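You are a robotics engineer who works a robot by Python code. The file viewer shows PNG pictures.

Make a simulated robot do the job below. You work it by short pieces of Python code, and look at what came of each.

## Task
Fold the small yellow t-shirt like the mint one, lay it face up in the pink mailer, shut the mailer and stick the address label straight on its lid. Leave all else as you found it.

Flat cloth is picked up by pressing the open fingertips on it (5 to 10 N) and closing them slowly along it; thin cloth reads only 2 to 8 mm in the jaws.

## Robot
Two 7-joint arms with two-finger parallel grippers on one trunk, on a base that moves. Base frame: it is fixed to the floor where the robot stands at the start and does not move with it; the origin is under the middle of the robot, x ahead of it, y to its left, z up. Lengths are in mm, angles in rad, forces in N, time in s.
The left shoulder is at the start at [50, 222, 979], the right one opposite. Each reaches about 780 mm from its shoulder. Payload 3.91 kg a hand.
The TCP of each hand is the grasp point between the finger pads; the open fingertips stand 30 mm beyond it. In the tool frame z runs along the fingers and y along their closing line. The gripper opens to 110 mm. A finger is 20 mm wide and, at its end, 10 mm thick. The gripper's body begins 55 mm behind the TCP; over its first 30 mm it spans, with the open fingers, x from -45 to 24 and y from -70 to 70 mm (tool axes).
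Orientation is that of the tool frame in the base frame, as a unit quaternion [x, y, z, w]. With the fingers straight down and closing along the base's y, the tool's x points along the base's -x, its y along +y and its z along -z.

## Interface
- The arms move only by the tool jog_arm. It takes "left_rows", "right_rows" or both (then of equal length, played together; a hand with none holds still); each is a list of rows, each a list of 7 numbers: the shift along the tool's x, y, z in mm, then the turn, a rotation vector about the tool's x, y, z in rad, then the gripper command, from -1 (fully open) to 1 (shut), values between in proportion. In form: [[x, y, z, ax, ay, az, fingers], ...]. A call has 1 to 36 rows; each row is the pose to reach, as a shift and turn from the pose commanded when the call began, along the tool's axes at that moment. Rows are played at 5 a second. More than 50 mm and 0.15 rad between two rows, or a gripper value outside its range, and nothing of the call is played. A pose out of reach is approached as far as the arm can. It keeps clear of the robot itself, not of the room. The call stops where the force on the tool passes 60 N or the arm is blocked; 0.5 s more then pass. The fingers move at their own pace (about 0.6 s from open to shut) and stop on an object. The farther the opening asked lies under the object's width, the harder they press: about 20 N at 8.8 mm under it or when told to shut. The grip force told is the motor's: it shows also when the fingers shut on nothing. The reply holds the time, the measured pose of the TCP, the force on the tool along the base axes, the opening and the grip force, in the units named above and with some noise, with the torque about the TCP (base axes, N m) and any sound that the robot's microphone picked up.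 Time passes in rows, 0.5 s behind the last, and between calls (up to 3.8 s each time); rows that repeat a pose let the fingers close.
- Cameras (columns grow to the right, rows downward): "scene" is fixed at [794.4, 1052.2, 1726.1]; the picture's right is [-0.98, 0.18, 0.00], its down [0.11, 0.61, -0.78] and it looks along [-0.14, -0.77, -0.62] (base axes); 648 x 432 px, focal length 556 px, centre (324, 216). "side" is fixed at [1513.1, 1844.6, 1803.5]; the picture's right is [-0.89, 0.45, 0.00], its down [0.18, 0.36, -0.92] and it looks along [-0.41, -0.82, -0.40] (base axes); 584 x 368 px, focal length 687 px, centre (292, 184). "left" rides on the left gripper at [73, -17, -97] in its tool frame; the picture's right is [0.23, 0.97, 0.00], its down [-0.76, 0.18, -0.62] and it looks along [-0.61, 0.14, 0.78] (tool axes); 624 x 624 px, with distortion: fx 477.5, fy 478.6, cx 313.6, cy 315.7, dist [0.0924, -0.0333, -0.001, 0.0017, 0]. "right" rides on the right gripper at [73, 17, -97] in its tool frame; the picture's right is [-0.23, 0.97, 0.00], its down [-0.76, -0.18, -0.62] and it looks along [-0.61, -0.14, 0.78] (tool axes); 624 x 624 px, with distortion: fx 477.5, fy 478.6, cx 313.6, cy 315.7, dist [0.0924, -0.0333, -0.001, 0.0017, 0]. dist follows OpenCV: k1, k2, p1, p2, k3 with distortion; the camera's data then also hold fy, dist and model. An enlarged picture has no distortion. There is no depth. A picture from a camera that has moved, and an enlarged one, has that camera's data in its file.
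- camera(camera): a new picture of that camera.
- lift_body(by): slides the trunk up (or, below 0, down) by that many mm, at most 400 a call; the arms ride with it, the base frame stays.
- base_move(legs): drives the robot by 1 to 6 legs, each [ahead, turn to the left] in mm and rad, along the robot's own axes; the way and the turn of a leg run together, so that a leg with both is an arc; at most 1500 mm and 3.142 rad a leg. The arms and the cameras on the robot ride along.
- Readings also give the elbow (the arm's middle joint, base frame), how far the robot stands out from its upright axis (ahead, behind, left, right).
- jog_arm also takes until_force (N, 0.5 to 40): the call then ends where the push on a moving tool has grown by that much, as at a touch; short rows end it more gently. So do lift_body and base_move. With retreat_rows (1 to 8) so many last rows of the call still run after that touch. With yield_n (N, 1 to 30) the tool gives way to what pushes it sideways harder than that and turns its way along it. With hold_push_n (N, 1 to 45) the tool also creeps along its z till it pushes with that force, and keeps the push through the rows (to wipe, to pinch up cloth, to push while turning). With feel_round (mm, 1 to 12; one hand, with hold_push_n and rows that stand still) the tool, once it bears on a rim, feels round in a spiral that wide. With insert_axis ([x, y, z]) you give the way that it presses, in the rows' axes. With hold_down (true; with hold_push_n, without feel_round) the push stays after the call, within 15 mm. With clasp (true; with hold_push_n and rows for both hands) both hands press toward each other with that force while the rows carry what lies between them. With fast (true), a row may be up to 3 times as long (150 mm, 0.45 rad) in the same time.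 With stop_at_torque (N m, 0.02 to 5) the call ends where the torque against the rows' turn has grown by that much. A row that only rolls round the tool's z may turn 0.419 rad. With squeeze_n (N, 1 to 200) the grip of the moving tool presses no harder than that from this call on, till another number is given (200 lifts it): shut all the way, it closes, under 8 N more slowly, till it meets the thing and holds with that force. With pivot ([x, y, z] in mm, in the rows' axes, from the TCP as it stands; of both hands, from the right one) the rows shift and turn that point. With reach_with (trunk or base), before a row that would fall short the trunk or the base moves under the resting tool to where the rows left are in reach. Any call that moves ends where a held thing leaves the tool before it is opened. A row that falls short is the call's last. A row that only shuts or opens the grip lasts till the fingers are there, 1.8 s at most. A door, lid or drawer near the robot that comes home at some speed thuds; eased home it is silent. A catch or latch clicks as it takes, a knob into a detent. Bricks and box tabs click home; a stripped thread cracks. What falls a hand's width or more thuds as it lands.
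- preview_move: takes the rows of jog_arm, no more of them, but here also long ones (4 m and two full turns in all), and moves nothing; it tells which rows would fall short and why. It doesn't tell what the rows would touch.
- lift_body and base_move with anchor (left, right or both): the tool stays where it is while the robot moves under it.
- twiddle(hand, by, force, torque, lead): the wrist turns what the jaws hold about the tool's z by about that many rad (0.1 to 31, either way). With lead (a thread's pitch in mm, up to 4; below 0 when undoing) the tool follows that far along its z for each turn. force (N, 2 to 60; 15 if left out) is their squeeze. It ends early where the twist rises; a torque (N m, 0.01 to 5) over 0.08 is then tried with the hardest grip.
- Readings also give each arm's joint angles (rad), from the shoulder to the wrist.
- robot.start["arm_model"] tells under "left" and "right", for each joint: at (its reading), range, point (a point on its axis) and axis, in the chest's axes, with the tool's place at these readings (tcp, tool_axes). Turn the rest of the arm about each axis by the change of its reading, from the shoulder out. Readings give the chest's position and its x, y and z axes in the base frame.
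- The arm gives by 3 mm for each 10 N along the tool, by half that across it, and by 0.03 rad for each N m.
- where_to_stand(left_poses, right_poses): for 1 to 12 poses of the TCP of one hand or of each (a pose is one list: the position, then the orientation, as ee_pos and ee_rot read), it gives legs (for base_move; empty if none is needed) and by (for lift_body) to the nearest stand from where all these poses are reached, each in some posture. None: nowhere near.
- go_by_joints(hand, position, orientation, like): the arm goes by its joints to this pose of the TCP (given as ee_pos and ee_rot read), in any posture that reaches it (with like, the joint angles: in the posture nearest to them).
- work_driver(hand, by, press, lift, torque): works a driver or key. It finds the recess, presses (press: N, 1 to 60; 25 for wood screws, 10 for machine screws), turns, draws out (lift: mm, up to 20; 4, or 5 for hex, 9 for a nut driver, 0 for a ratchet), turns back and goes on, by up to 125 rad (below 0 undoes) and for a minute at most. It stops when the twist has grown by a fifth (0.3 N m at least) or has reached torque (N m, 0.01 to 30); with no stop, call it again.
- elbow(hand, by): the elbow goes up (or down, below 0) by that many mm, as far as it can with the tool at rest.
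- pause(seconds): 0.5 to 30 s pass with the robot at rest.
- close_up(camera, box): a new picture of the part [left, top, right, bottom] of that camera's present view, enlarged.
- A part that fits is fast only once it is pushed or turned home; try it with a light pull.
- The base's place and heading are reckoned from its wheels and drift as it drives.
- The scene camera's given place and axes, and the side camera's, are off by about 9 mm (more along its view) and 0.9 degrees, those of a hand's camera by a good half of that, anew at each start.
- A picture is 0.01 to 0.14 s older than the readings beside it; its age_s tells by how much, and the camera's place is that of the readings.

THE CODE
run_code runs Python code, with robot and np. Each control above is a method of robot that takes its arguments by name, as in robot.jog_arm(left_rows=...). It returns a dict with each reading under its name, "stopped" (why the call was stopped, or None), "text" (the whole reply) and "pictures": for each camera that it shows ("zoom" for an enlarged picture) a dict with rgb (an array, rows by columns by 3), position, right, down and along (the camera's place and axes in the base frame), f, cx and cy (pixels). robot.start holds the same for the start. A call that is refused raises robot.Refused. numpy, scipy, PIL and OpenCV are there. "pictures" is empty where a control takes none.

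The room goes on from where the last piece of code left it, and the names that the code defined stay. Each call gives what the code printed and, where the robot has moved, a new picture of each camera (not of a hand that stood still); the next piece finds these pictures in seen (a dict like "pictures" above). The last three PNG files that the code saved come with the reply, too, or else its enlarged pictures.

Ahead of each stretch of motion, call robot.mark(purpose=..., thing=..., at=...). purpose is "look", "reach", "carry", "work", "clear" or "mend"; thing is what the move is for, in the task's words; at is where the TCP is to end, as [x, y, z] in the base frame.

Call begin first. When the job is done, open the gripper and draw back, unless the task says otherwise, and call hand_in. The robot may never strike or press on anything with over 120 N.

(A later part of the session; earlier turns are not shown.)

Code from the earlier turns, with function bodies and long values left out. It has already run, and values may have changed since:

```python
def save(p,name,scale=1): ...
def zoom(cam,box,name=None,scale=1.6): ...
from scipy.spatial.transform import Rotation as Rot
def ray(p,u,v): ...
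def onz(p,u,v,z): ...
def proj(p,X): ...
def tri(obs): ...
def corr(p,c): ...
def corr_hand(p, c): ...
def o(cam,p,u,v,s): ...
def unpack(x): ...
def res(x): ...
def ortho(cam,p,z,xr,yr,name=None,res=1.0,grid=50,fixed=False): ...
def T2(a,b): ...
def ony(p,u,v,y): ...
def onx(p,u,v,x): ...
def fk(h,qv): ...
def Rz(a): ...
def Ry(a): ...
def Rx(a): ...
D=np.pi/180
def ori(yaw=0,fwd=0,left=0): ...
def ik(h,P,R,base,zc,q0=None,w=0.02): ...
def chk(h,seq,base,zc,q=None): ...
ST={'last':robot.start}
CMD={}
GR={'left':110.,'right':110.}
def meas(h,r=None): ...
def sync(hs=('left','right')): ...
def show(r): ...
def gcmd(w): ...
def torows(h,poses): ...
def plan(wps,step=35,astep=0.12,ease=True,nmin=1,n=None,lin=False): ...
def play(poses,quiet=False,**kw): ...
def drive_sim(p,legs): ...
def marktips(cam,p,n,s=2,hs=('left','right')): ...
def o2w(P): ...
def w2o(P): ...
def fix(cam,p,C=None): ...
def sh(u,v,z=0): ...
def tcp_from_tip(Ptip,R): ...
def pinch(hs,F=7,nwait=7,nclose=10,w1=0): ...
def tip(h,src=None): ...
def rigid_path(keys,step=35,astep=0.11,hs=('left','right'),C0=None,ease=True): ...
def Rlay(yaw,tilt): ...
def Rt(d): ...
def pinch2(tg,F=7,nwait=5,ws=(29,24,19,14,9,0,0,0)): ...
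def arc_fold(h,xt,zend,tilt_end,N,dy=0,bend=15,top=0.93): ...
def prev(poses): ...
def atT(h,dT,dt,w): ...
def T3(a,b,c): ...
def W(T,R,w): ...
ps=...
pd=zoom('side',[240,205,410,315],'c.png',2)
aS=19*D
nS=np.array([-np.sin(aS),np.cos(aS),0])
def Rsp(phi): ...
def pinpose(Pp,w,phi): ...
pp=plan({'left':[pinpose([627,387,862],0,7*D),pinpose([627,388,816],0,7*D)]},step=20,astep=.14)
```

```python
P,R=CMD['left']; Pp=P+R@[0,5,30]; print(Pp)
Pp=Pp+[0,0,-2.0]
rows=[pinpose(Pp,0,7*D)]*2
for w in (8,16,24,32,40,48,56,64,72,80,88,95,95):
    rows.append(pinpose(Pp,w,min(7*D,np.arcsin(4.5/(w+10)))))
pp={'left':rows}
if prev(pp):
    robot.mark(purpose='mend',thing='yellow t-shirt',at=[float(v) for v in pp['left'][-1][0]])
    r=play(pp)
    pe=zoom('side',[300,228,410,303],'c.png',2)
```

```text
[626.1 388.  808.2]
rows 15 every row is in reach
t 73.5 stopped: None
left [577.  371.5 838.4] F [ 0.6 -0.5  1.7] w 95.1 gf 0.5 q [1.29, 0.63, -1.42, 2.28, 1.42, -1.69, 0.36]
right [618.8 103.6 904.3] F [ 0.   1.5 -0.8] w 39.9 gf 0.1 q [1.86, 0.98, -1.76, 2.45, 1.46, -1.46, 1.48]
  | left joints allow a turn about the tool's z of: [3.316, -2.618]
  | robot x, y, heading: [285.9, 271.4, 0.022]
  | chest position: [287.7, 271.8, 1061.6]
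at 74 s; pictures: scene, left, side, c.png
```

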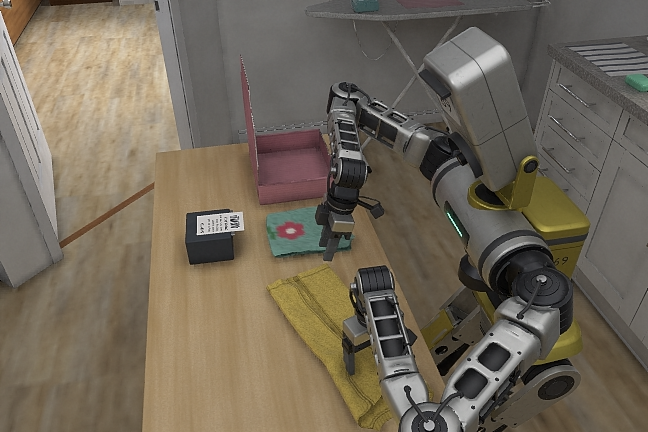

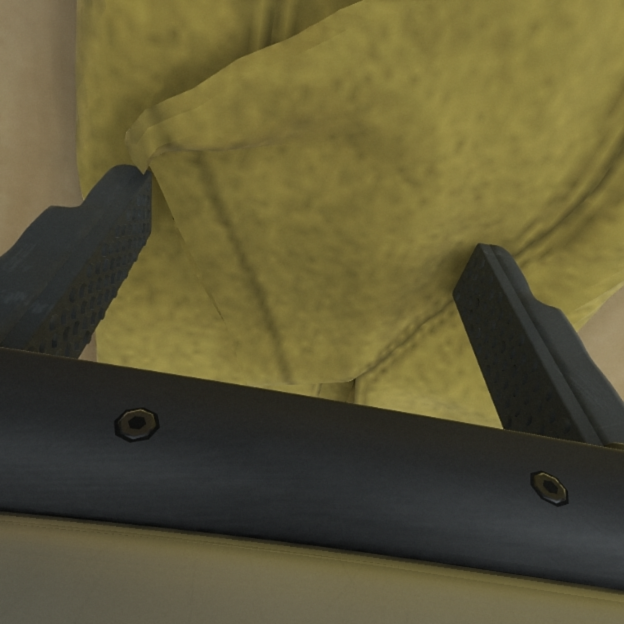

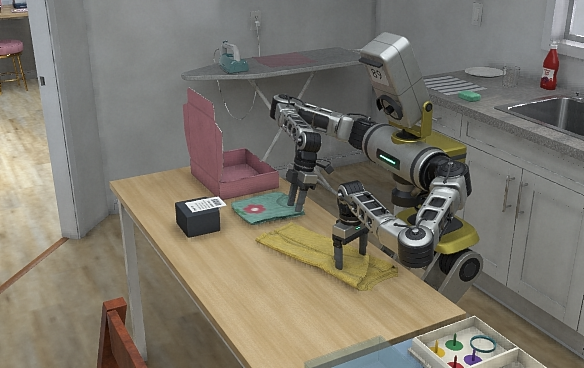

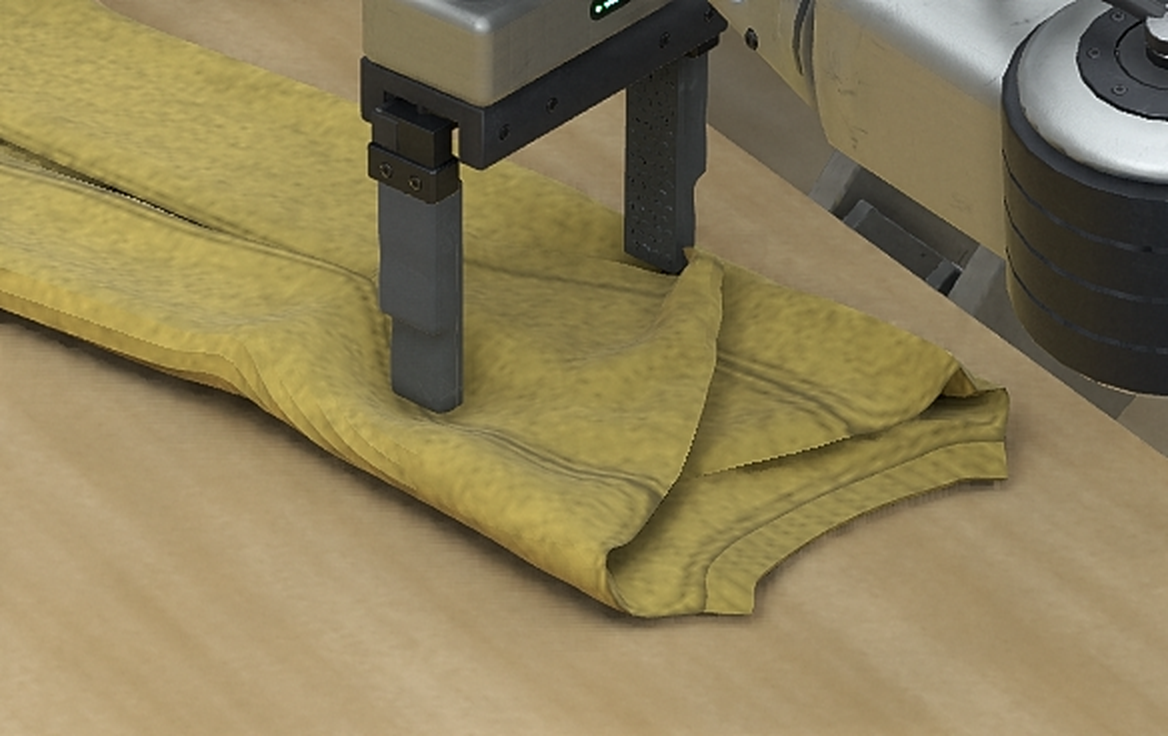

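```python
p0_=pinpose(Pp+[0,0,-0.7],95,-0.6*D)
P0_,R0_,_=p0_
rows=[p0_]*2
N=14; v=np.minimum(1,np.minimum(np.arange(1,N+1),np.arange(N,0,-1))/2.5); s=np.cumsum(v)/v.sum()
piv=np.array([692,95,0.]); Pe=np.array([692,394,P0_[2]])
for a in s:
    Q=Rz(-19.5*D*a); Pa=piv+Q@(P0_-piv); Pe0=piv+Rz(-19.5*D)@(P0_-piv)
    rows.append((Pa+a*(Pe-Pe0),Q@R0_,95))
pp={'left':rows}
if prev(pp):
    robot.mark(purpose='mend',thing='yellow t-shirt',at=[float(v) for v in pp['left'][-1][0]])
    r=play(pp)
    ps=zoom('scene',[185,255,405,432])
    pd=zoom('side',[220,205,390,315],'c.png',2)
    ortho('scene',ps,808,(520,850),(30,600),'a.png',res=.5,grid=25)
    ortho('side',pd,808,(520,850),(30,600),'b.png',res=.5,grid=25)
```

```text
rows 16 every row is in reach
t 77.1 stopped: None
left [690.3 393.4 835.6] F [-0.9  0.   4.2] w 94.8 gf 0.0 q [1.34, 0.62, -1.42, 1.9, 1.4, -1.64, -0.35]
right [618.6 103.5 904.3] F [-0.1  1.6 -0.8] w 39.9 gf 0.0 q [1.86, 0.98, -1.76, 2.45, 1.46, -1.46, 1.48]
  | left joints allow a turn about the tool's z of: [2.618, -3.491]
  | robot x, y, heading: [285.9, 271.4, 0.022]
  | chest position: [287.5, 271.7, 1061.6]
at 78 s; pictures: scene, left, side, c.png, a.png, b.png
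```

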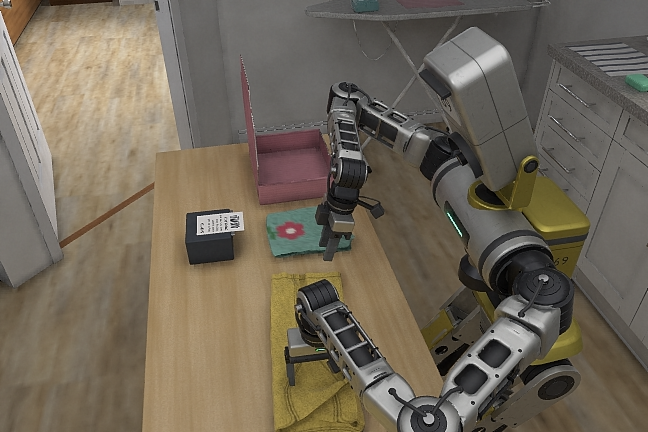

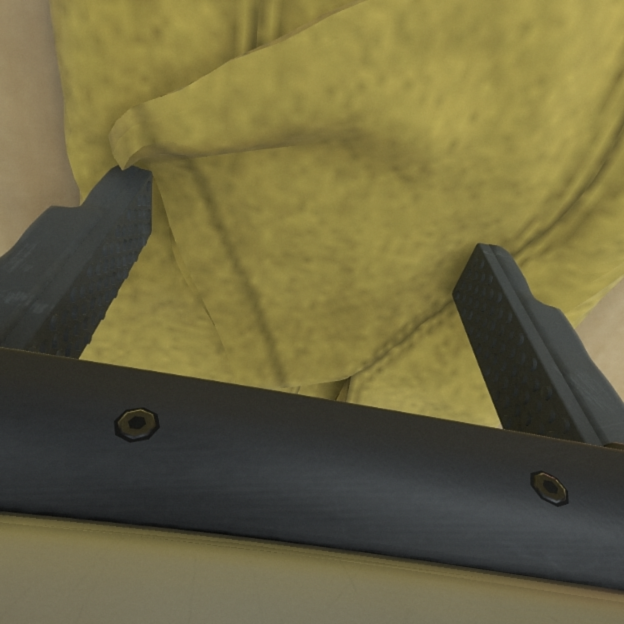

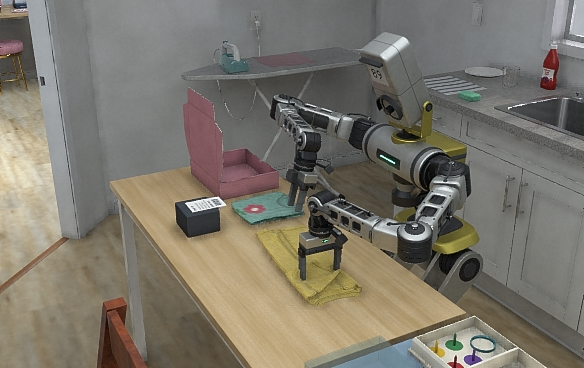

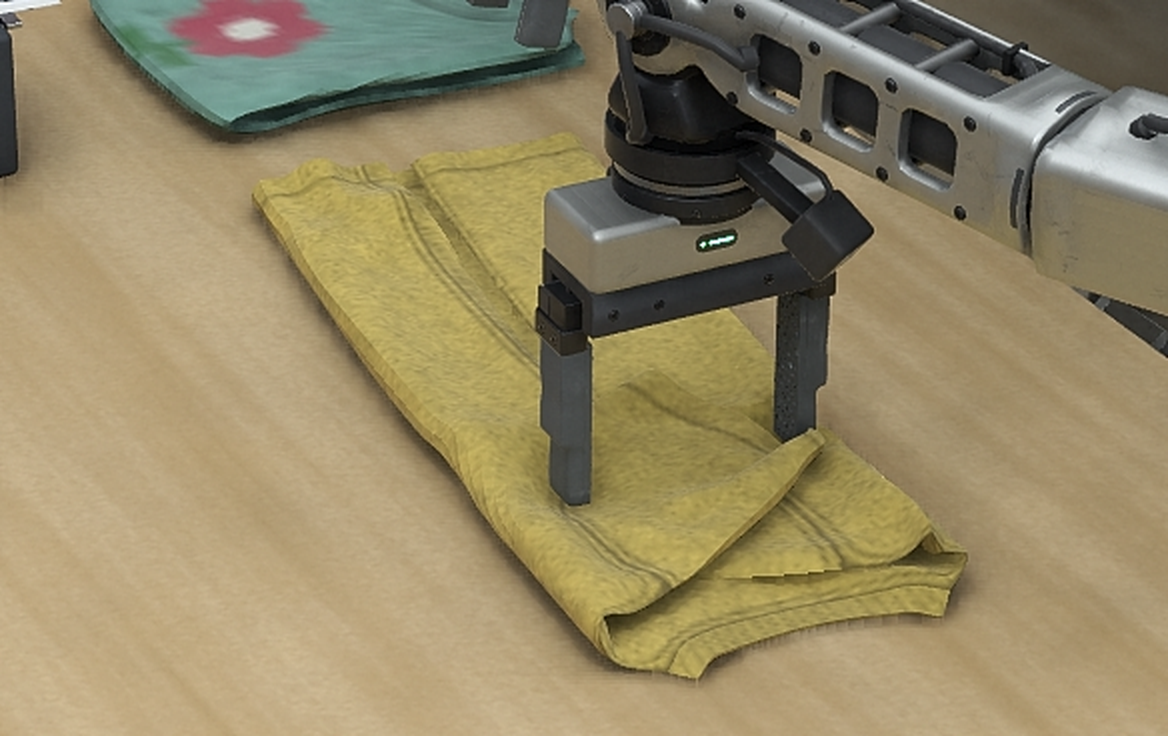

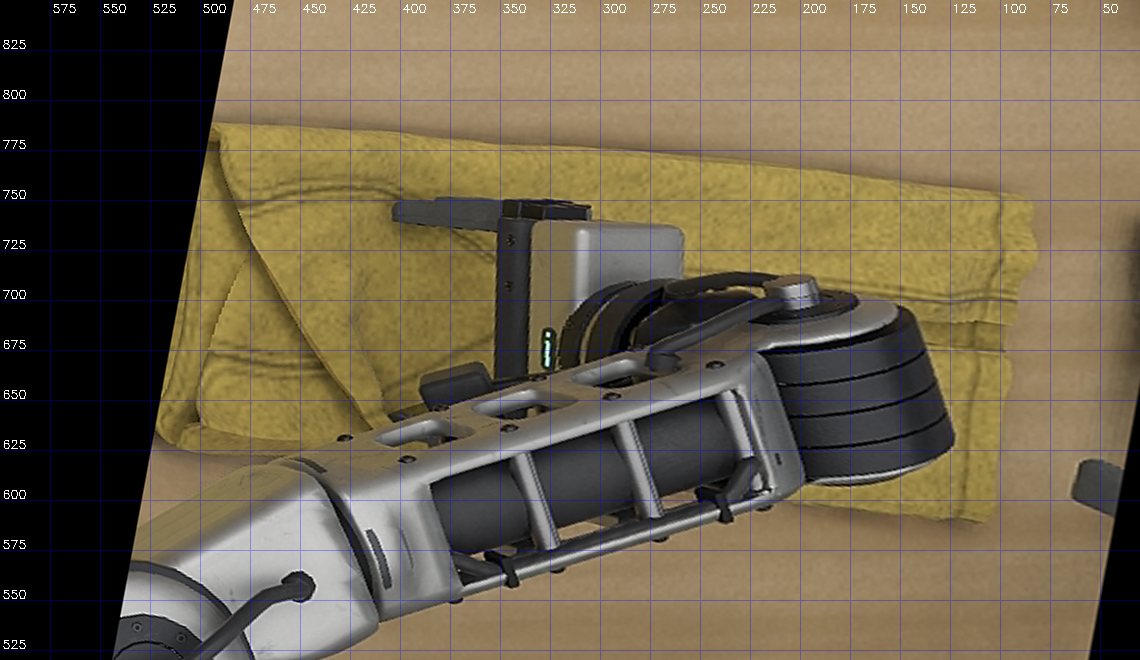

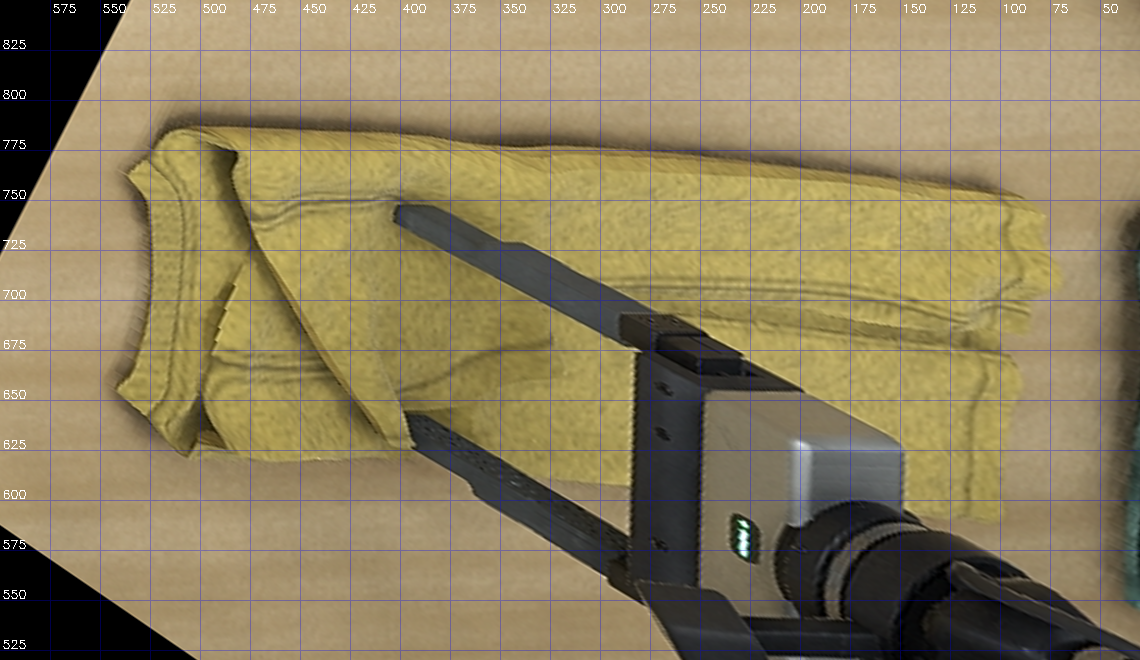

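```python
aS=-5*D; eS=np.array([np.cos(aS),np.sin(aS),0]); nS=np.array([-np.sin(aS),np.cos(aS),0])
def Rh(fwd,left=0): return Rz(aS)@ori(0,fwd,left)
TL=tip('left'); RLc=CMD['left'][1]
wp={'left':[W(TL+[0,0,30],RLc,95),W([705,350,875],ori(-70),80),W([735,180,885],ori(-15),45),W([736,106,850],Rh(0),36)],
    'right':[W(tip('right'),CMD['right'][1],40),W([620,108,872],Rz(-.01)@ori(0,14),40),W([612,116,860],Rh(13),36),W([609,118,850],Rh(13),36)]}
pp=plan(wp,step=34,astep=.13)
if prev(pp):
    robot.mark(purpose='reach',thing='yellow t-shirt',at=[float(v) for v in pp['left'][-1][0]])
    r=play(pp)
```

```text
rows 16 left hand would fall short: row 16 (row 16: joint 2 at its end (1 is at the shoulder); short by 3.0 mm and 0.0 rad; no clear posture reaches the last pose from here; it does with the base 100.0 mm ahead and 0.0 to the left and the trunk moved by -150.0; it does with the tool turned by [-0.262, 0.017, 0.0] rad about the base axes; with reach_with the robot looks for a place from which the rows are in reach)
at 79 s; pictures: scene, side
```

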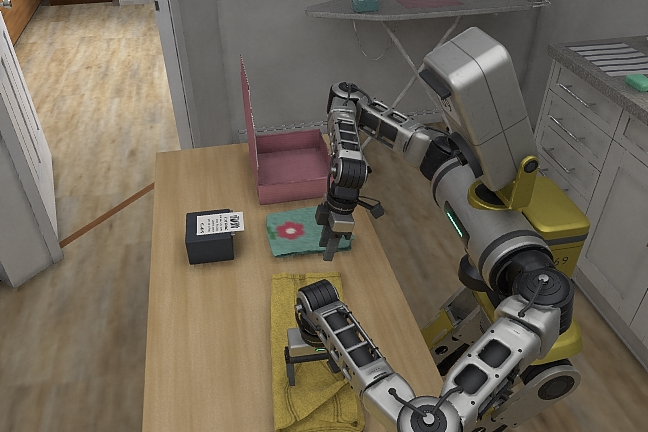

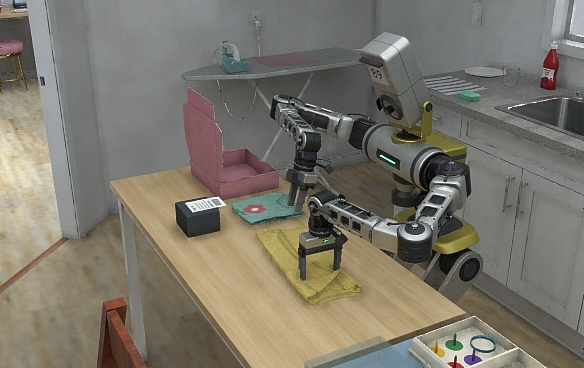

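```python
def Wp(T,R): return (tcp_from_tip(T,R),R)
for hd in (-8,-14,-20):
    print('heading',hd)
    B=(288,272,hd*D)
    chk('left',[Wp([736,106,803],Rh(0,5)),Wp([752,280,970],Rh(0,0)),Wp([770,480,830],Rh(0,-15))],B,1061,ST['last']['left_joint angles'])
    chk('right',[Wp([609,118,803],Rh(13,5)),Wp([624,292,970],Rh(13,0)),Wp([642,492,830],Rh(13,-15))],B,1061,ST['last']['right_joint angles'])
```

```text
heading -8
left [735.8 103.4 832.9] err 0.0 0.00 [1.38, -0.24, -1.4, 0.92, 1.26, -1.71, 1.19] elbow [ 633.2  357.1 1011.1]
left [ 752.  280. 1000.] err 0.0 0.00 [1.59, 0.35, -1.16, 1.51, 1.56, -1.99, 1.22] elbow [ 663.2  528.8 1073.7]
left [770.7 487.7 859. ] err 0.0 0.00 [1.18, 1.08, -1.13, 1.73, 1.62, -1.53, 0.66] elbow [ 550.8  715.6 1009.9]
right [602.1 116.1 832.1] err 0.0 0.00 [1.64, 0.75, -1.83, 2.35, 1.22, -1.3, 1.61] elbow [ 507.6 -175.  1072.3]
right [617.3 292.6 999.2] err 0.0 0.00 [1.96, 0.06, -1.48, 1.84, 1.75, -1.61, 1.73] elbow [ 579.7    7.9 1175. ]
right [635.9 500.1 858.2] err 28.5 0.53 [1.47, -0.38, -1.57, 1.38, 1.24, -1.35, 1.64] elbow [ 589.4  135.8 1033.9]
heading -14
left [735.8 103.4 832.9] err 0.0 0.00 [1.36, -0.07, -1.38, 1.1, 1.26, -1.74, 1.29] elbow [ 661.4  365.5 1002.7]
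left [ 752.  280. 1000.] err 0.0 0.00 [1.58, 0.5, -1.16, 1.63, 1.61, -1.99, 1.29] elbow [ 682.4  534.5 1072.8]
left [770.7 487.7 859. ] err 0.0 0.00 [1.22, 1.28, -1.22, 1.82, 1.68, -1.45, 0.67] elbow [ 554.6  722.8 1032.3]
right [602.1 116.1 832.1] err 0.0 0.00 [1.64, 0.63, -1.81, 2.26, 1.25, -1.28, 1.55] elbow [ 488.9 -170.9 1072.7]
right [617.3 292.6 999.2] err 0.0 0.00 [1.95, -0.04, -1.46, 1.76, 1.73, -1.61, 1.66] elbow [ 557.     8.5 1172.6]
right [635.9 500.1 858.2] err 36.8 0.65 [1.42, -0.38, -1.57, 1.44, 1.17, -1.23, 1.6] elbow [ 571.7  105.5 1020. ]
heading -20
left [735.8 103.4 832.9] err 0.0 0.00 [1.34, 0.09, -1.35, 1.25, 1.27, -1.77, 1.38] elbow [686.8 370.4 995.9]
left [ 752.  280. 1000.] err 0.0 0.00 [1.58, 0.66, -1.15, 1.74, 1.66, -1.99, 1.36] elbow [ 699.6  538.2 1071.9]
left [770.7 487.7 859. ] err 0.0 0.00 [1.29, 1.48, -1.34, 1.91, 1.74, -1.37, 0.67] elbow [ 555.8  724.3 1052.4]
right [602.1 116.1 832.1] err 0.0 0.00 [1.63, 0.5, -1.79, 2.17, 1.28, -1.26, 1.47] elbow [ 469.2 -165.2 1072.4]
right [617.3 292.6 999.2] err 0.0 0.00 [1.95, -0.14, -1.45, 1.68, 1.72, -1.6, 1.58] elbow [ 534.3   10.9 1170. ]
right [635.9 500.1 858.2] err 45.7 0.77 [1.34, -0.38, -1.57, 1.51, 1.07, -1.13, 1.54] elbow [548.8  78.2 998.6]
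at 79 s; pictures: none, as the robot has not moved
```

```python
sl=45*nS
wp={'left':[W(TL+sl+[0,0,30],RLc,95),W([709,395,875],ori(-70),80),W([739,225,885],ori(-15),45),W([739,151,850],Rh(0,4),36)],
    'right':[W(tip('right')+[0,3,0],CMD['right'][1],40),W([620,125,872],Rz(-.01)@ori(0,14),40),W([615,155,860],Rh(13,2),36),W([613,163,850],Rh(13,4),36)]}
keep=dict(CMD)
s1=plan({'left':[W(TL+sl,RLc,95)],'right':[W(tip('right'),CMD['right'][1],40)]},step=12)
CMD['left']=s1['left'][-1][:2]
s2=plan(wp,step=34,astep=.13)
CMD.update(keep)
pp={h:s1[h]+s2[h] for h in s1}
if prev(pp):
    robot.mark(purpose='reach',thing='yellow t-shirt',at=[float(v) for v in pp['left'][-1][0]])
    r=play(pp)
```

```text
rows 21 every row is in reach
t 83.7 stopped: None
left [738.2 147.9 879.5] F [-1.1 -0.2  1.1] w 37.2 gf 0.0 q [1.52, -0.3, -1.45, 0.93, 1.42, -1.71, 1.11]
right [605.6 161.3 876.5] F [ 0.6  0.9 -0.7] w 36.9 gf 0.0 q [1.78, 0.74, -1.78, 2.42, 1.39, -1.4, 1.82]
  | left joints allow a turn about the tool's z of: [4.014, -1.92]
  | right joints allow a turn about the tool's z of: [1.222, -4.712]
  | robot x, y, heading: [285.9, 271.4, 0.022]
  | chest position: [287.8, 271.8, 1062.1]
at 84 s; pictures: scene, right, left, side
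```

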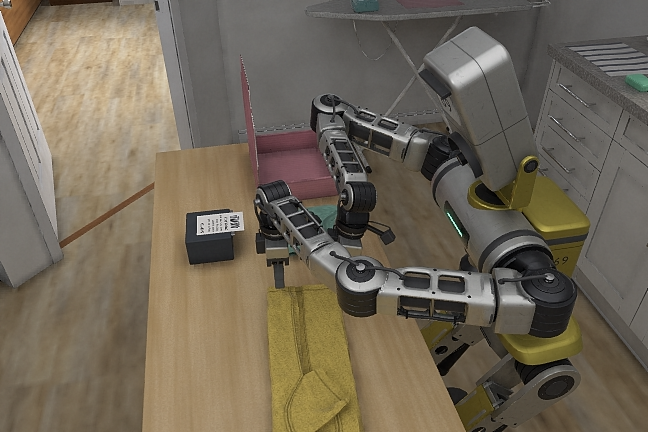

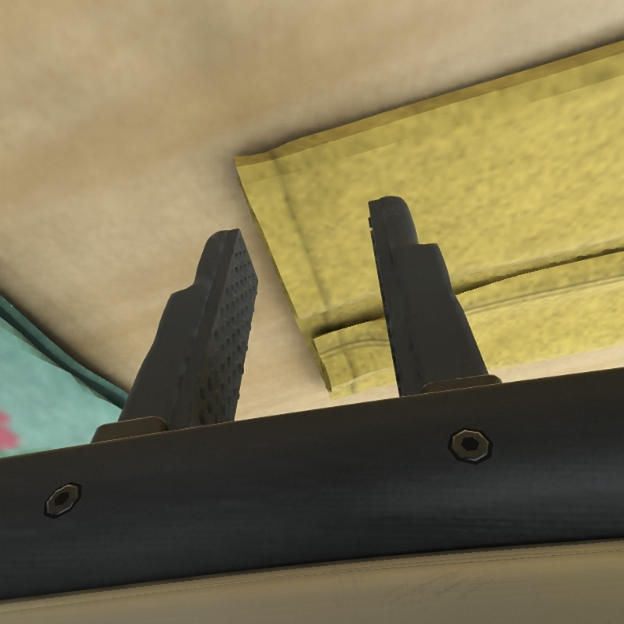

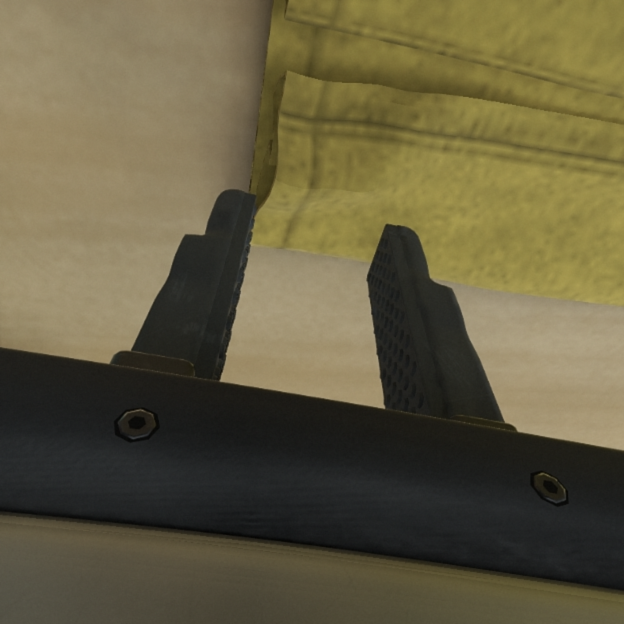

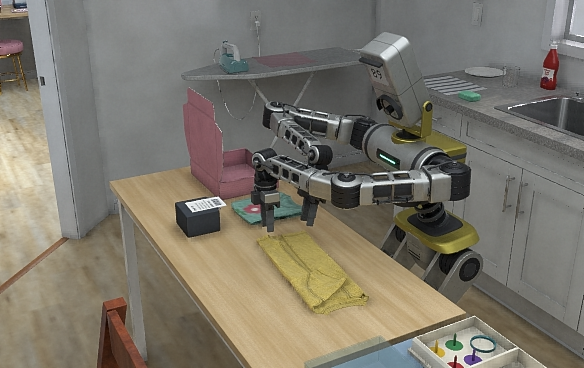

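```python
qL=fix('left',seen['left']); qR=fix('right',seen['right'])
print('L bottom edge',onz(qL,272,2,803),onz(qL,258,120,803),onz(qL,251,245,805),'top',onz(qL,286,70,810),onz(qL,275,180,815),'far side',onz(qL,360,260,808),onz(qL,620,303,808))
print('R',onz(qR,235,157,805),onz(qR,270,260,806),onz(qR,305,335,805),onz(qR,331,396,805),'near side',onz(qR,620,42,806))
pd=zoom('side',[230,215,400,325],'c.png',2)
ortho('side',pd,806,(520,850),(80,650),'b.png',res=.5,grid=25)
ph=zoom('scene',[255,265,363,337],'a.png',2)
print(tip('left'),tip('right'))
```

```text
L bottom edge [686.6 132.9 803. ] [720.1 130.8 803. ] [768.4 131.2 805. ] top [702.1 138.5 810. ] [735.4 138.  815. ] far side [769.2 176.7 808. ] [781.1 300.3 808. ]
R [600.1 143.2 805. ] [648.8 136.3 806. ] [706.4 132.6 805. ] [772.8 127.3 805. ] near side [609.8 267.6 806. ]
[739. 151. 850.] [613. 163. 850.]
at 84 s; pictures: c.png, b.png, a.png
```

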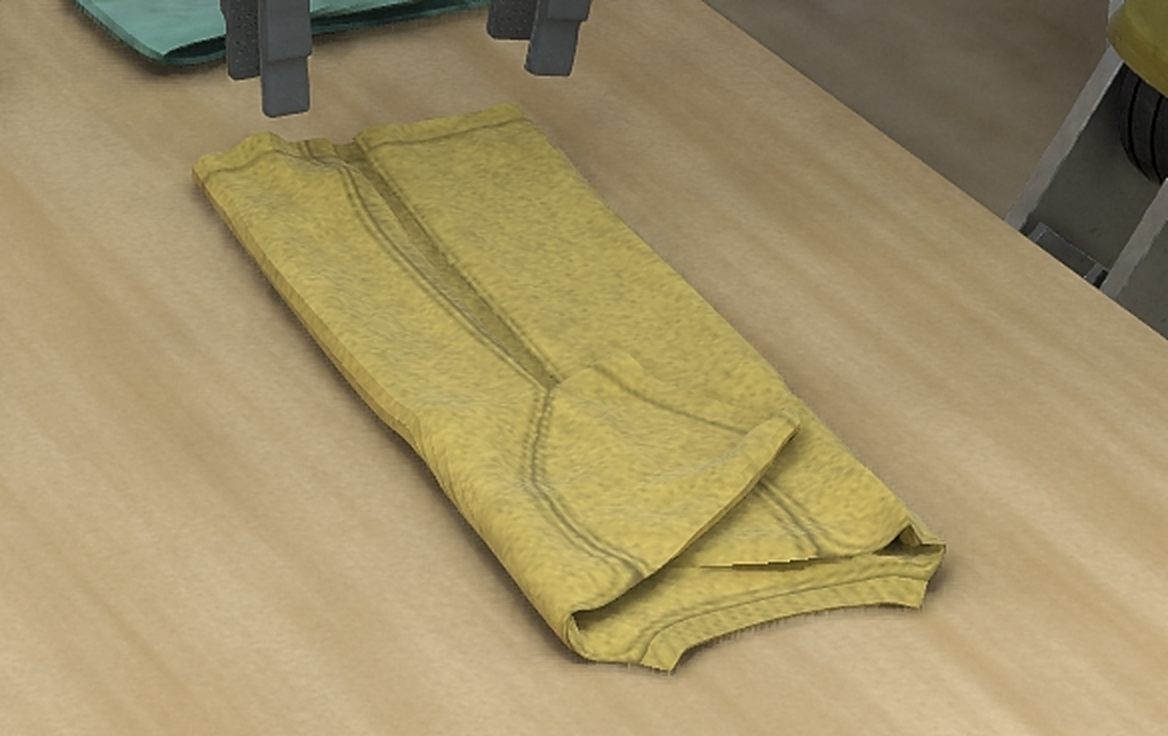

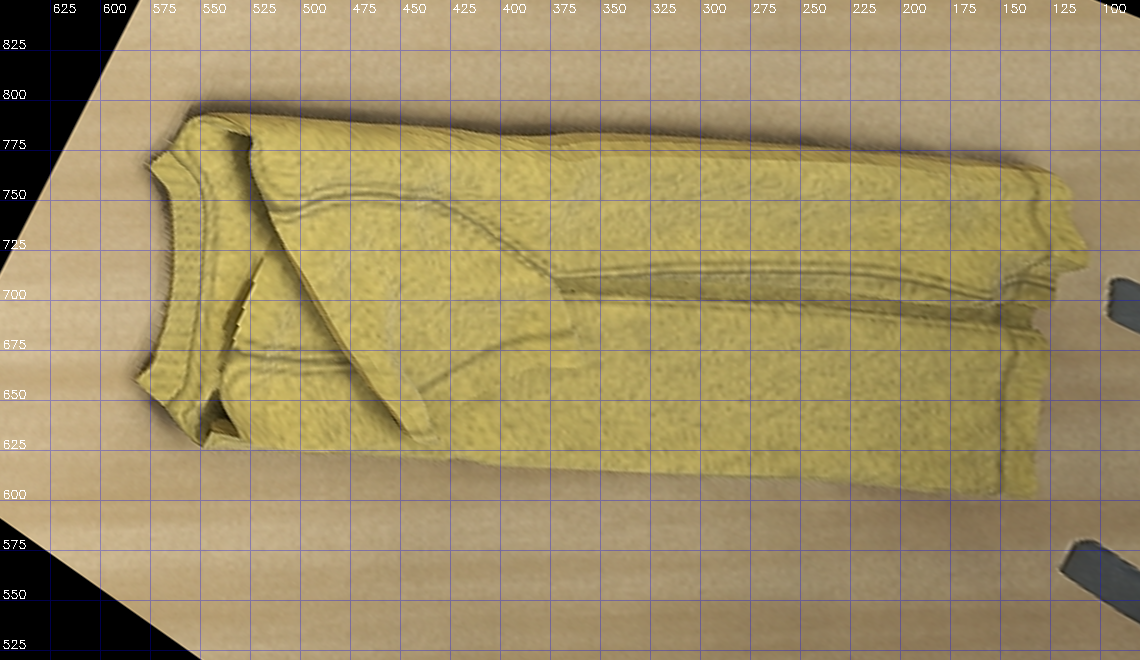

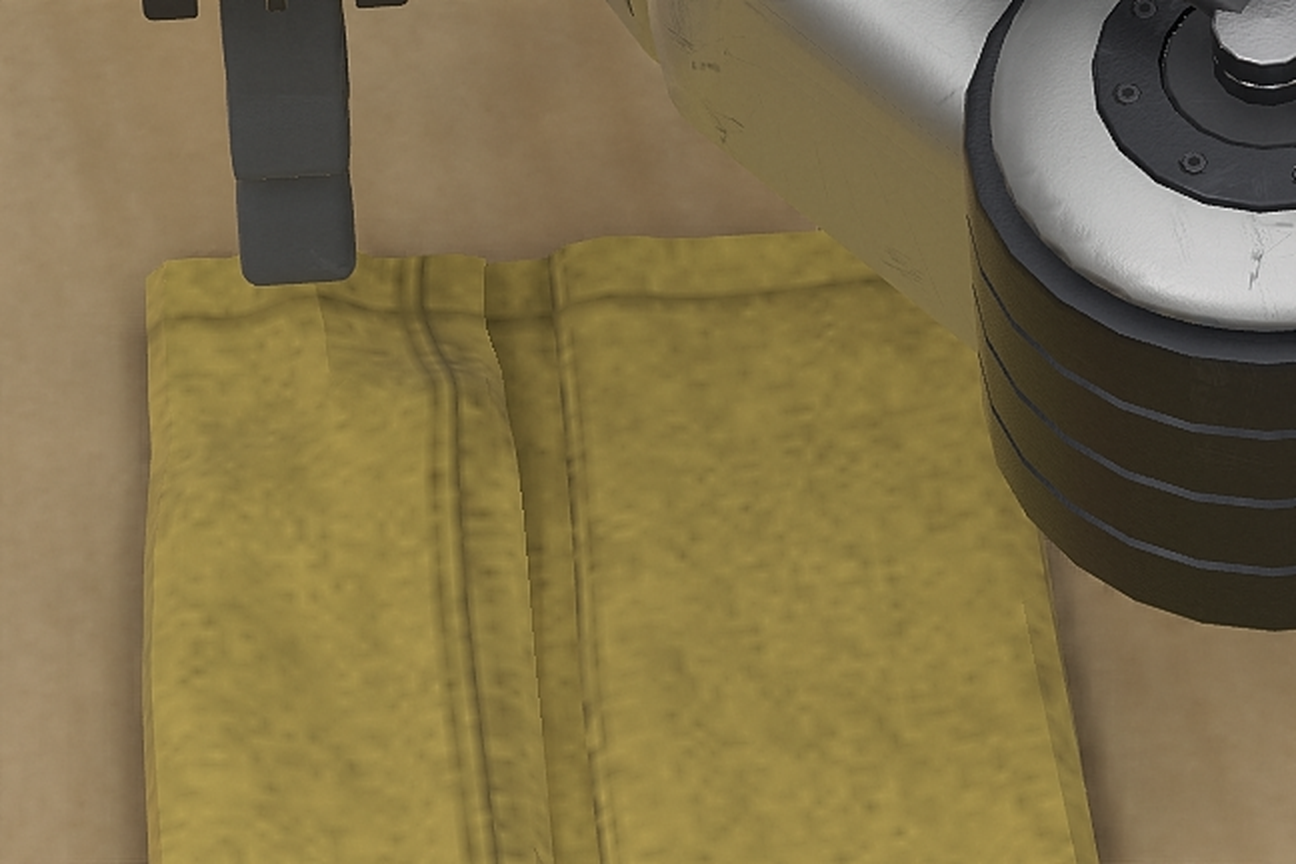

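```python
aS=-3.6*D; eS=np.array([np.cos(aS),np.sin(aS),0]); nS=np.array([-np.sin(aS),np.cos(aS),0])
pp=plan({'left':[W([748,144,822],Rh(0,3.5),GR['left']),W([748,144,807],Rh(0,3.5),GR['left'])],'right':[W([620,154,823],Rh(13,4),GR['right']),W([620,154,809],Rh(13,4),GR['right'])]},step=12)
if prev(pp):
    robot.mark(purpose='reach',thing='yellow t-shirt',at=[float(v) for v in pp['left'][-1][0]])
    r=play(pp,quiet=True)
    r=play({h:[(CMD[h][0],CMD[h][1],GR[h])]*9 for h in('left','right')},hold_push_n=7)
```

```text
rows 5 every row is in reach
t 87.4 stopped: None
left [746.7 141.6 831.6] F [ 0.9 -1.7  5.7] w 37.2 gf 0.4 q [1.43, -0.35, -1.49, 0.81, 1.36, -1.63, 1.07]
right [613.3 152.6 832.9] F [-1.9 -0.1  9.7] w 36.9 gf 0.1 q [1.66, 0.77, -1.86, 2.4, 1.21, -1.35, 1.77]
  | left_mean force: [0.65, -1.51, 4.79]
  | right_mean force: [-0.05, 0.05, 6.14]
  | left joints allow a turn about the tool's z of: [4.014, -1.92]
  | right joints allow a turn about the tool's z of: [1.396, -4.887]
  | robot x, y, heading: [285.9, 271.4, 0.022]
  | chest position: [286.9, 271.9, 1062.2]
at 87 s; pictures: scene, right, left, side
```

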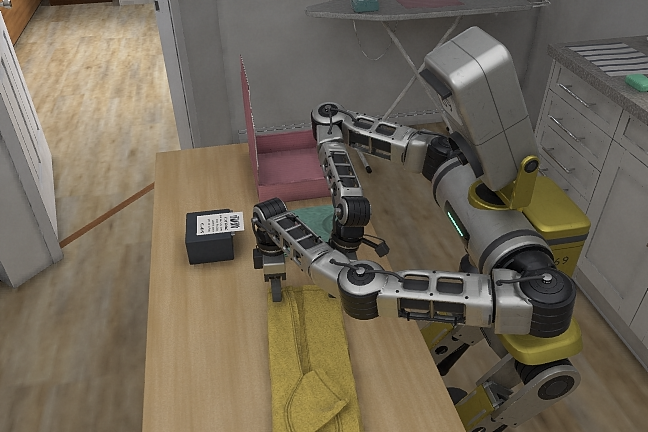

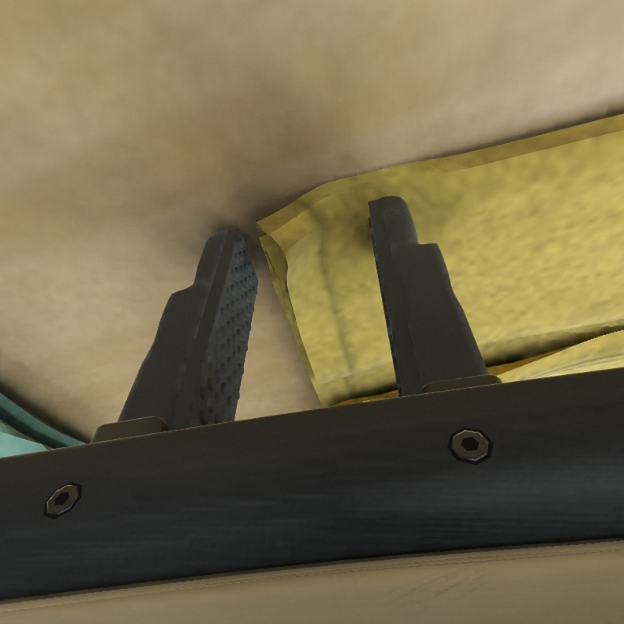

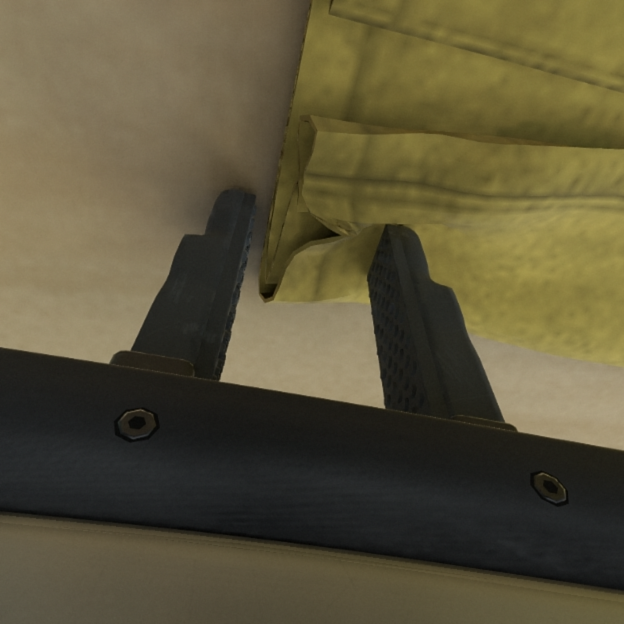

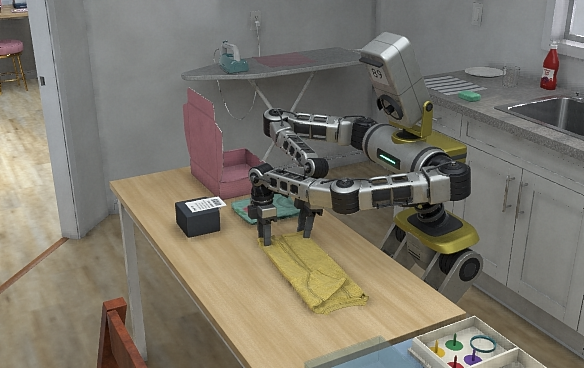

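```python
robot.mark(purpose='work',thing='yellow t-shirt',at=[748,155,832])
r=pinch2({'left':(None,0.85*nS),'right':(None,0.85*nS)},F=7.5,nwait=1,ws=(33,29,25,21,17,13,9,0,0,0))
p=zoom('right',[200,110,420,330],'a.png',1.4)
p=zoom('left',[200,110,420,330],'b.png',1.4)
```

```text
t 89.8 stopped: None
left [747.  154.8 832.4] F [-1.6 -3.9  8.9] w 6.6 gf 10.2 q [1.42, -0.28, -1.49, 0.9, 1.35, -1.63, 1.09]
right [614.3 166.  833.5] F [ 0.3 -1.3  7.2] w 6.9 gf 11.9 q [1.66, 0.72, -1.84, 2.37, 1.23, -1.35, 1.79]
  | left_mean force: [-1.45, -3.99, 8.4]
  | right_mean force: [0.34, -1.52, 7.03]
  | left joints allow a turn about the tool's z of: [4.014, -1.92]
  | right joints allow a turn about the tool's z of: [1.222, -5.061]
  | robot x, y, heading: [285.9, 271.4, 0.022]
  | chest position: [287.0, 271.7, 1062.1]
at 90 s; pictures: scene, right, left, side, a.png, b.png
```

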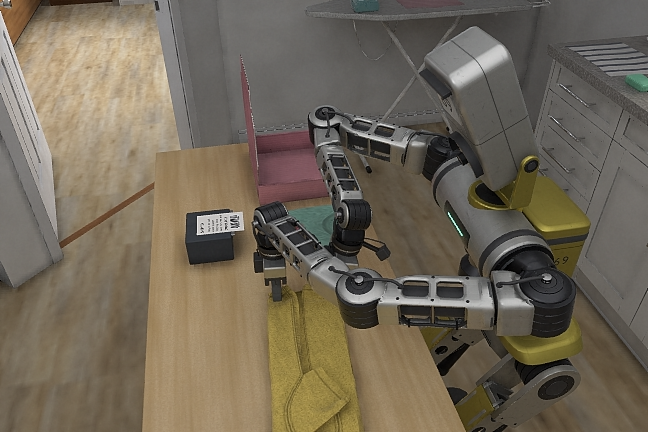

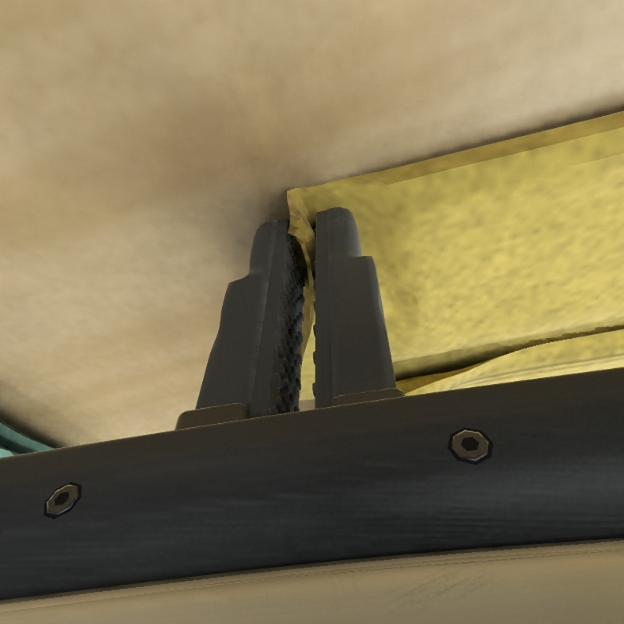

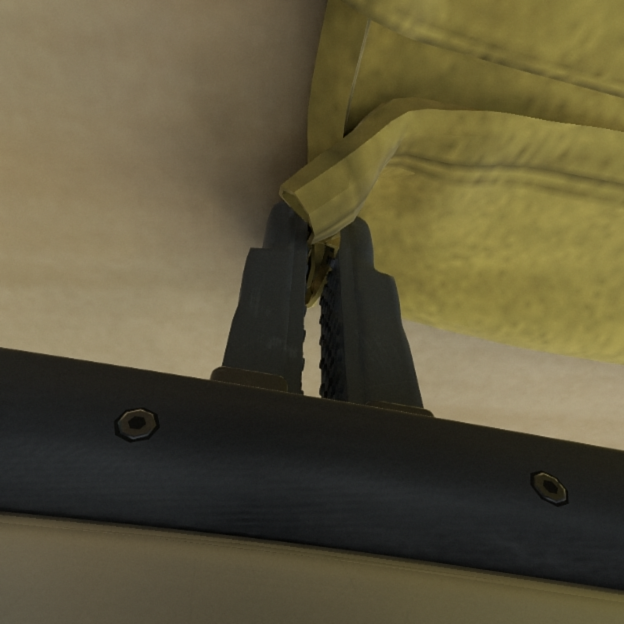

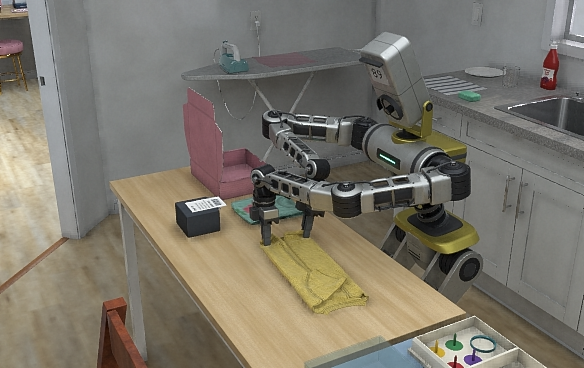

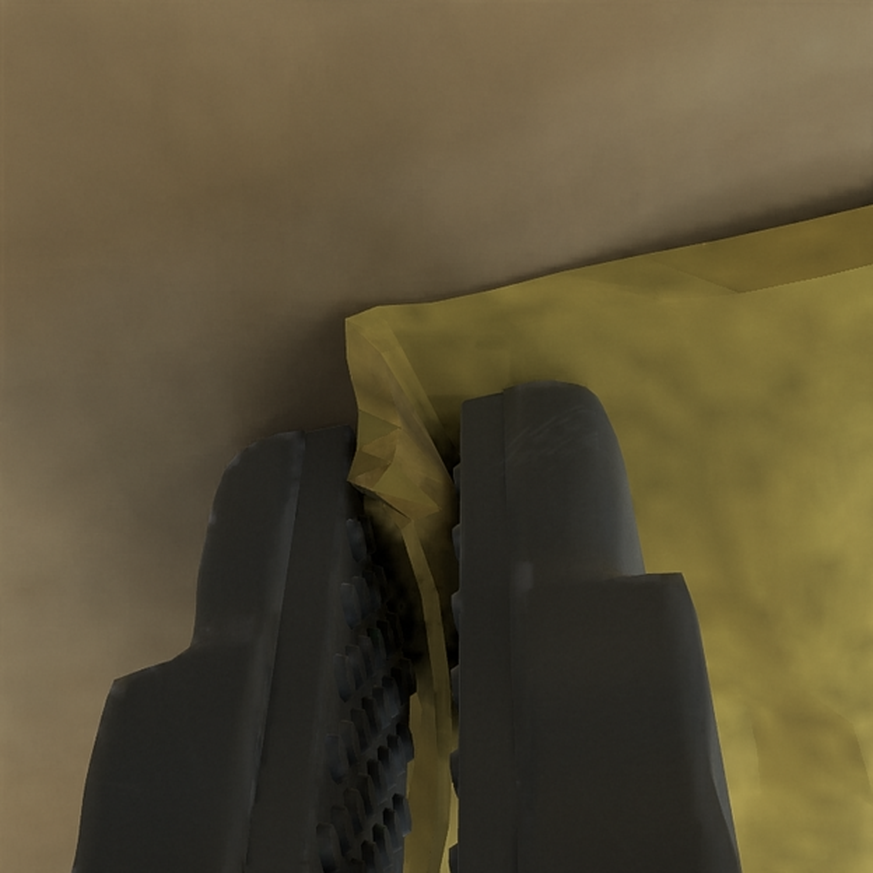

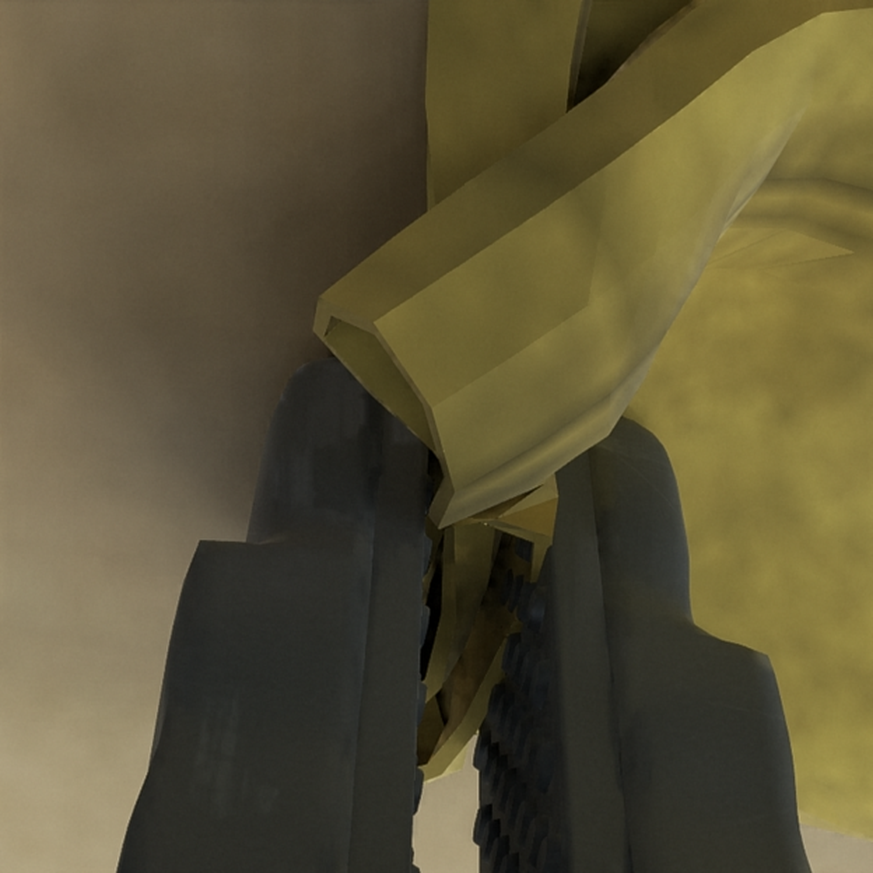

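```python
C0=(tip('left')+tip('right'))/2; print(C0, np.linalg.norm(tip('left')-tip('right')))
def Re(d): return Rot.from_rotvec(eS*(-d*D)).as_matrix()   # fingers point back toward the hem side by d
keys=[(C0+nS*3+[0,0,40],Re(3)),(C0+nS*8+[0,0,120],Re(8)),(C0+nS*18+[0,0,192],Re(12))]
pA=rigid_path(keys,step=20)
pB=rigid_path(keys+[(C0+nS*60+[0,0,170],Re(14)),(C0+nS*140+[0,0,100],Re(17)),(C0+nS*215+[0,0,26],Re(20))],step=22)
ok=prev(pA); prev(pB)
if ok:
    robot.mark(purpose='work',thing='yellow t-shirt',at=[float(v) for v in pA['left'][-1][0]])
    r=play(pA)
    pd=zoom('side',[220,165,420,315],'c.png',2)
    ortho('side',pd,806,(520,850),(80,650),'b.png',res=.5,grid=25)
```

```text
[684.1 162.  803.4] 126.69011339492108
rows 13 every row is in reach
rows 24 every row is in reach
t 92.9 stopped: None
left [ 750.3  179.9 1021.1] F [-0.8 -1.3 -0.3] w 4.2 gf 20.2 q [1.69, -0.13, -1.19, 1.03, 1.56, -1.82, 1.11]
right [ 617.   189.7 1021.7] F [-0.6  1.2 -1.4] w 4.8 gf 19.9 q [2.05, 0.5, -1.51, 2.12, 1.88, -1.76, 1.68]
  | left joints allow a turn about the tool's z of: [4.014, -1.92]
  | right joints allow a turn about the tool's z of: [1.396, -4.712]
  | robot x, y, heading: [285.9, 271.4, 0.022]
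  | chest position: [287.8, 271.7, 1062.1]
at 93 s; pictures: scene, right, left, side, c.png, b.png
```

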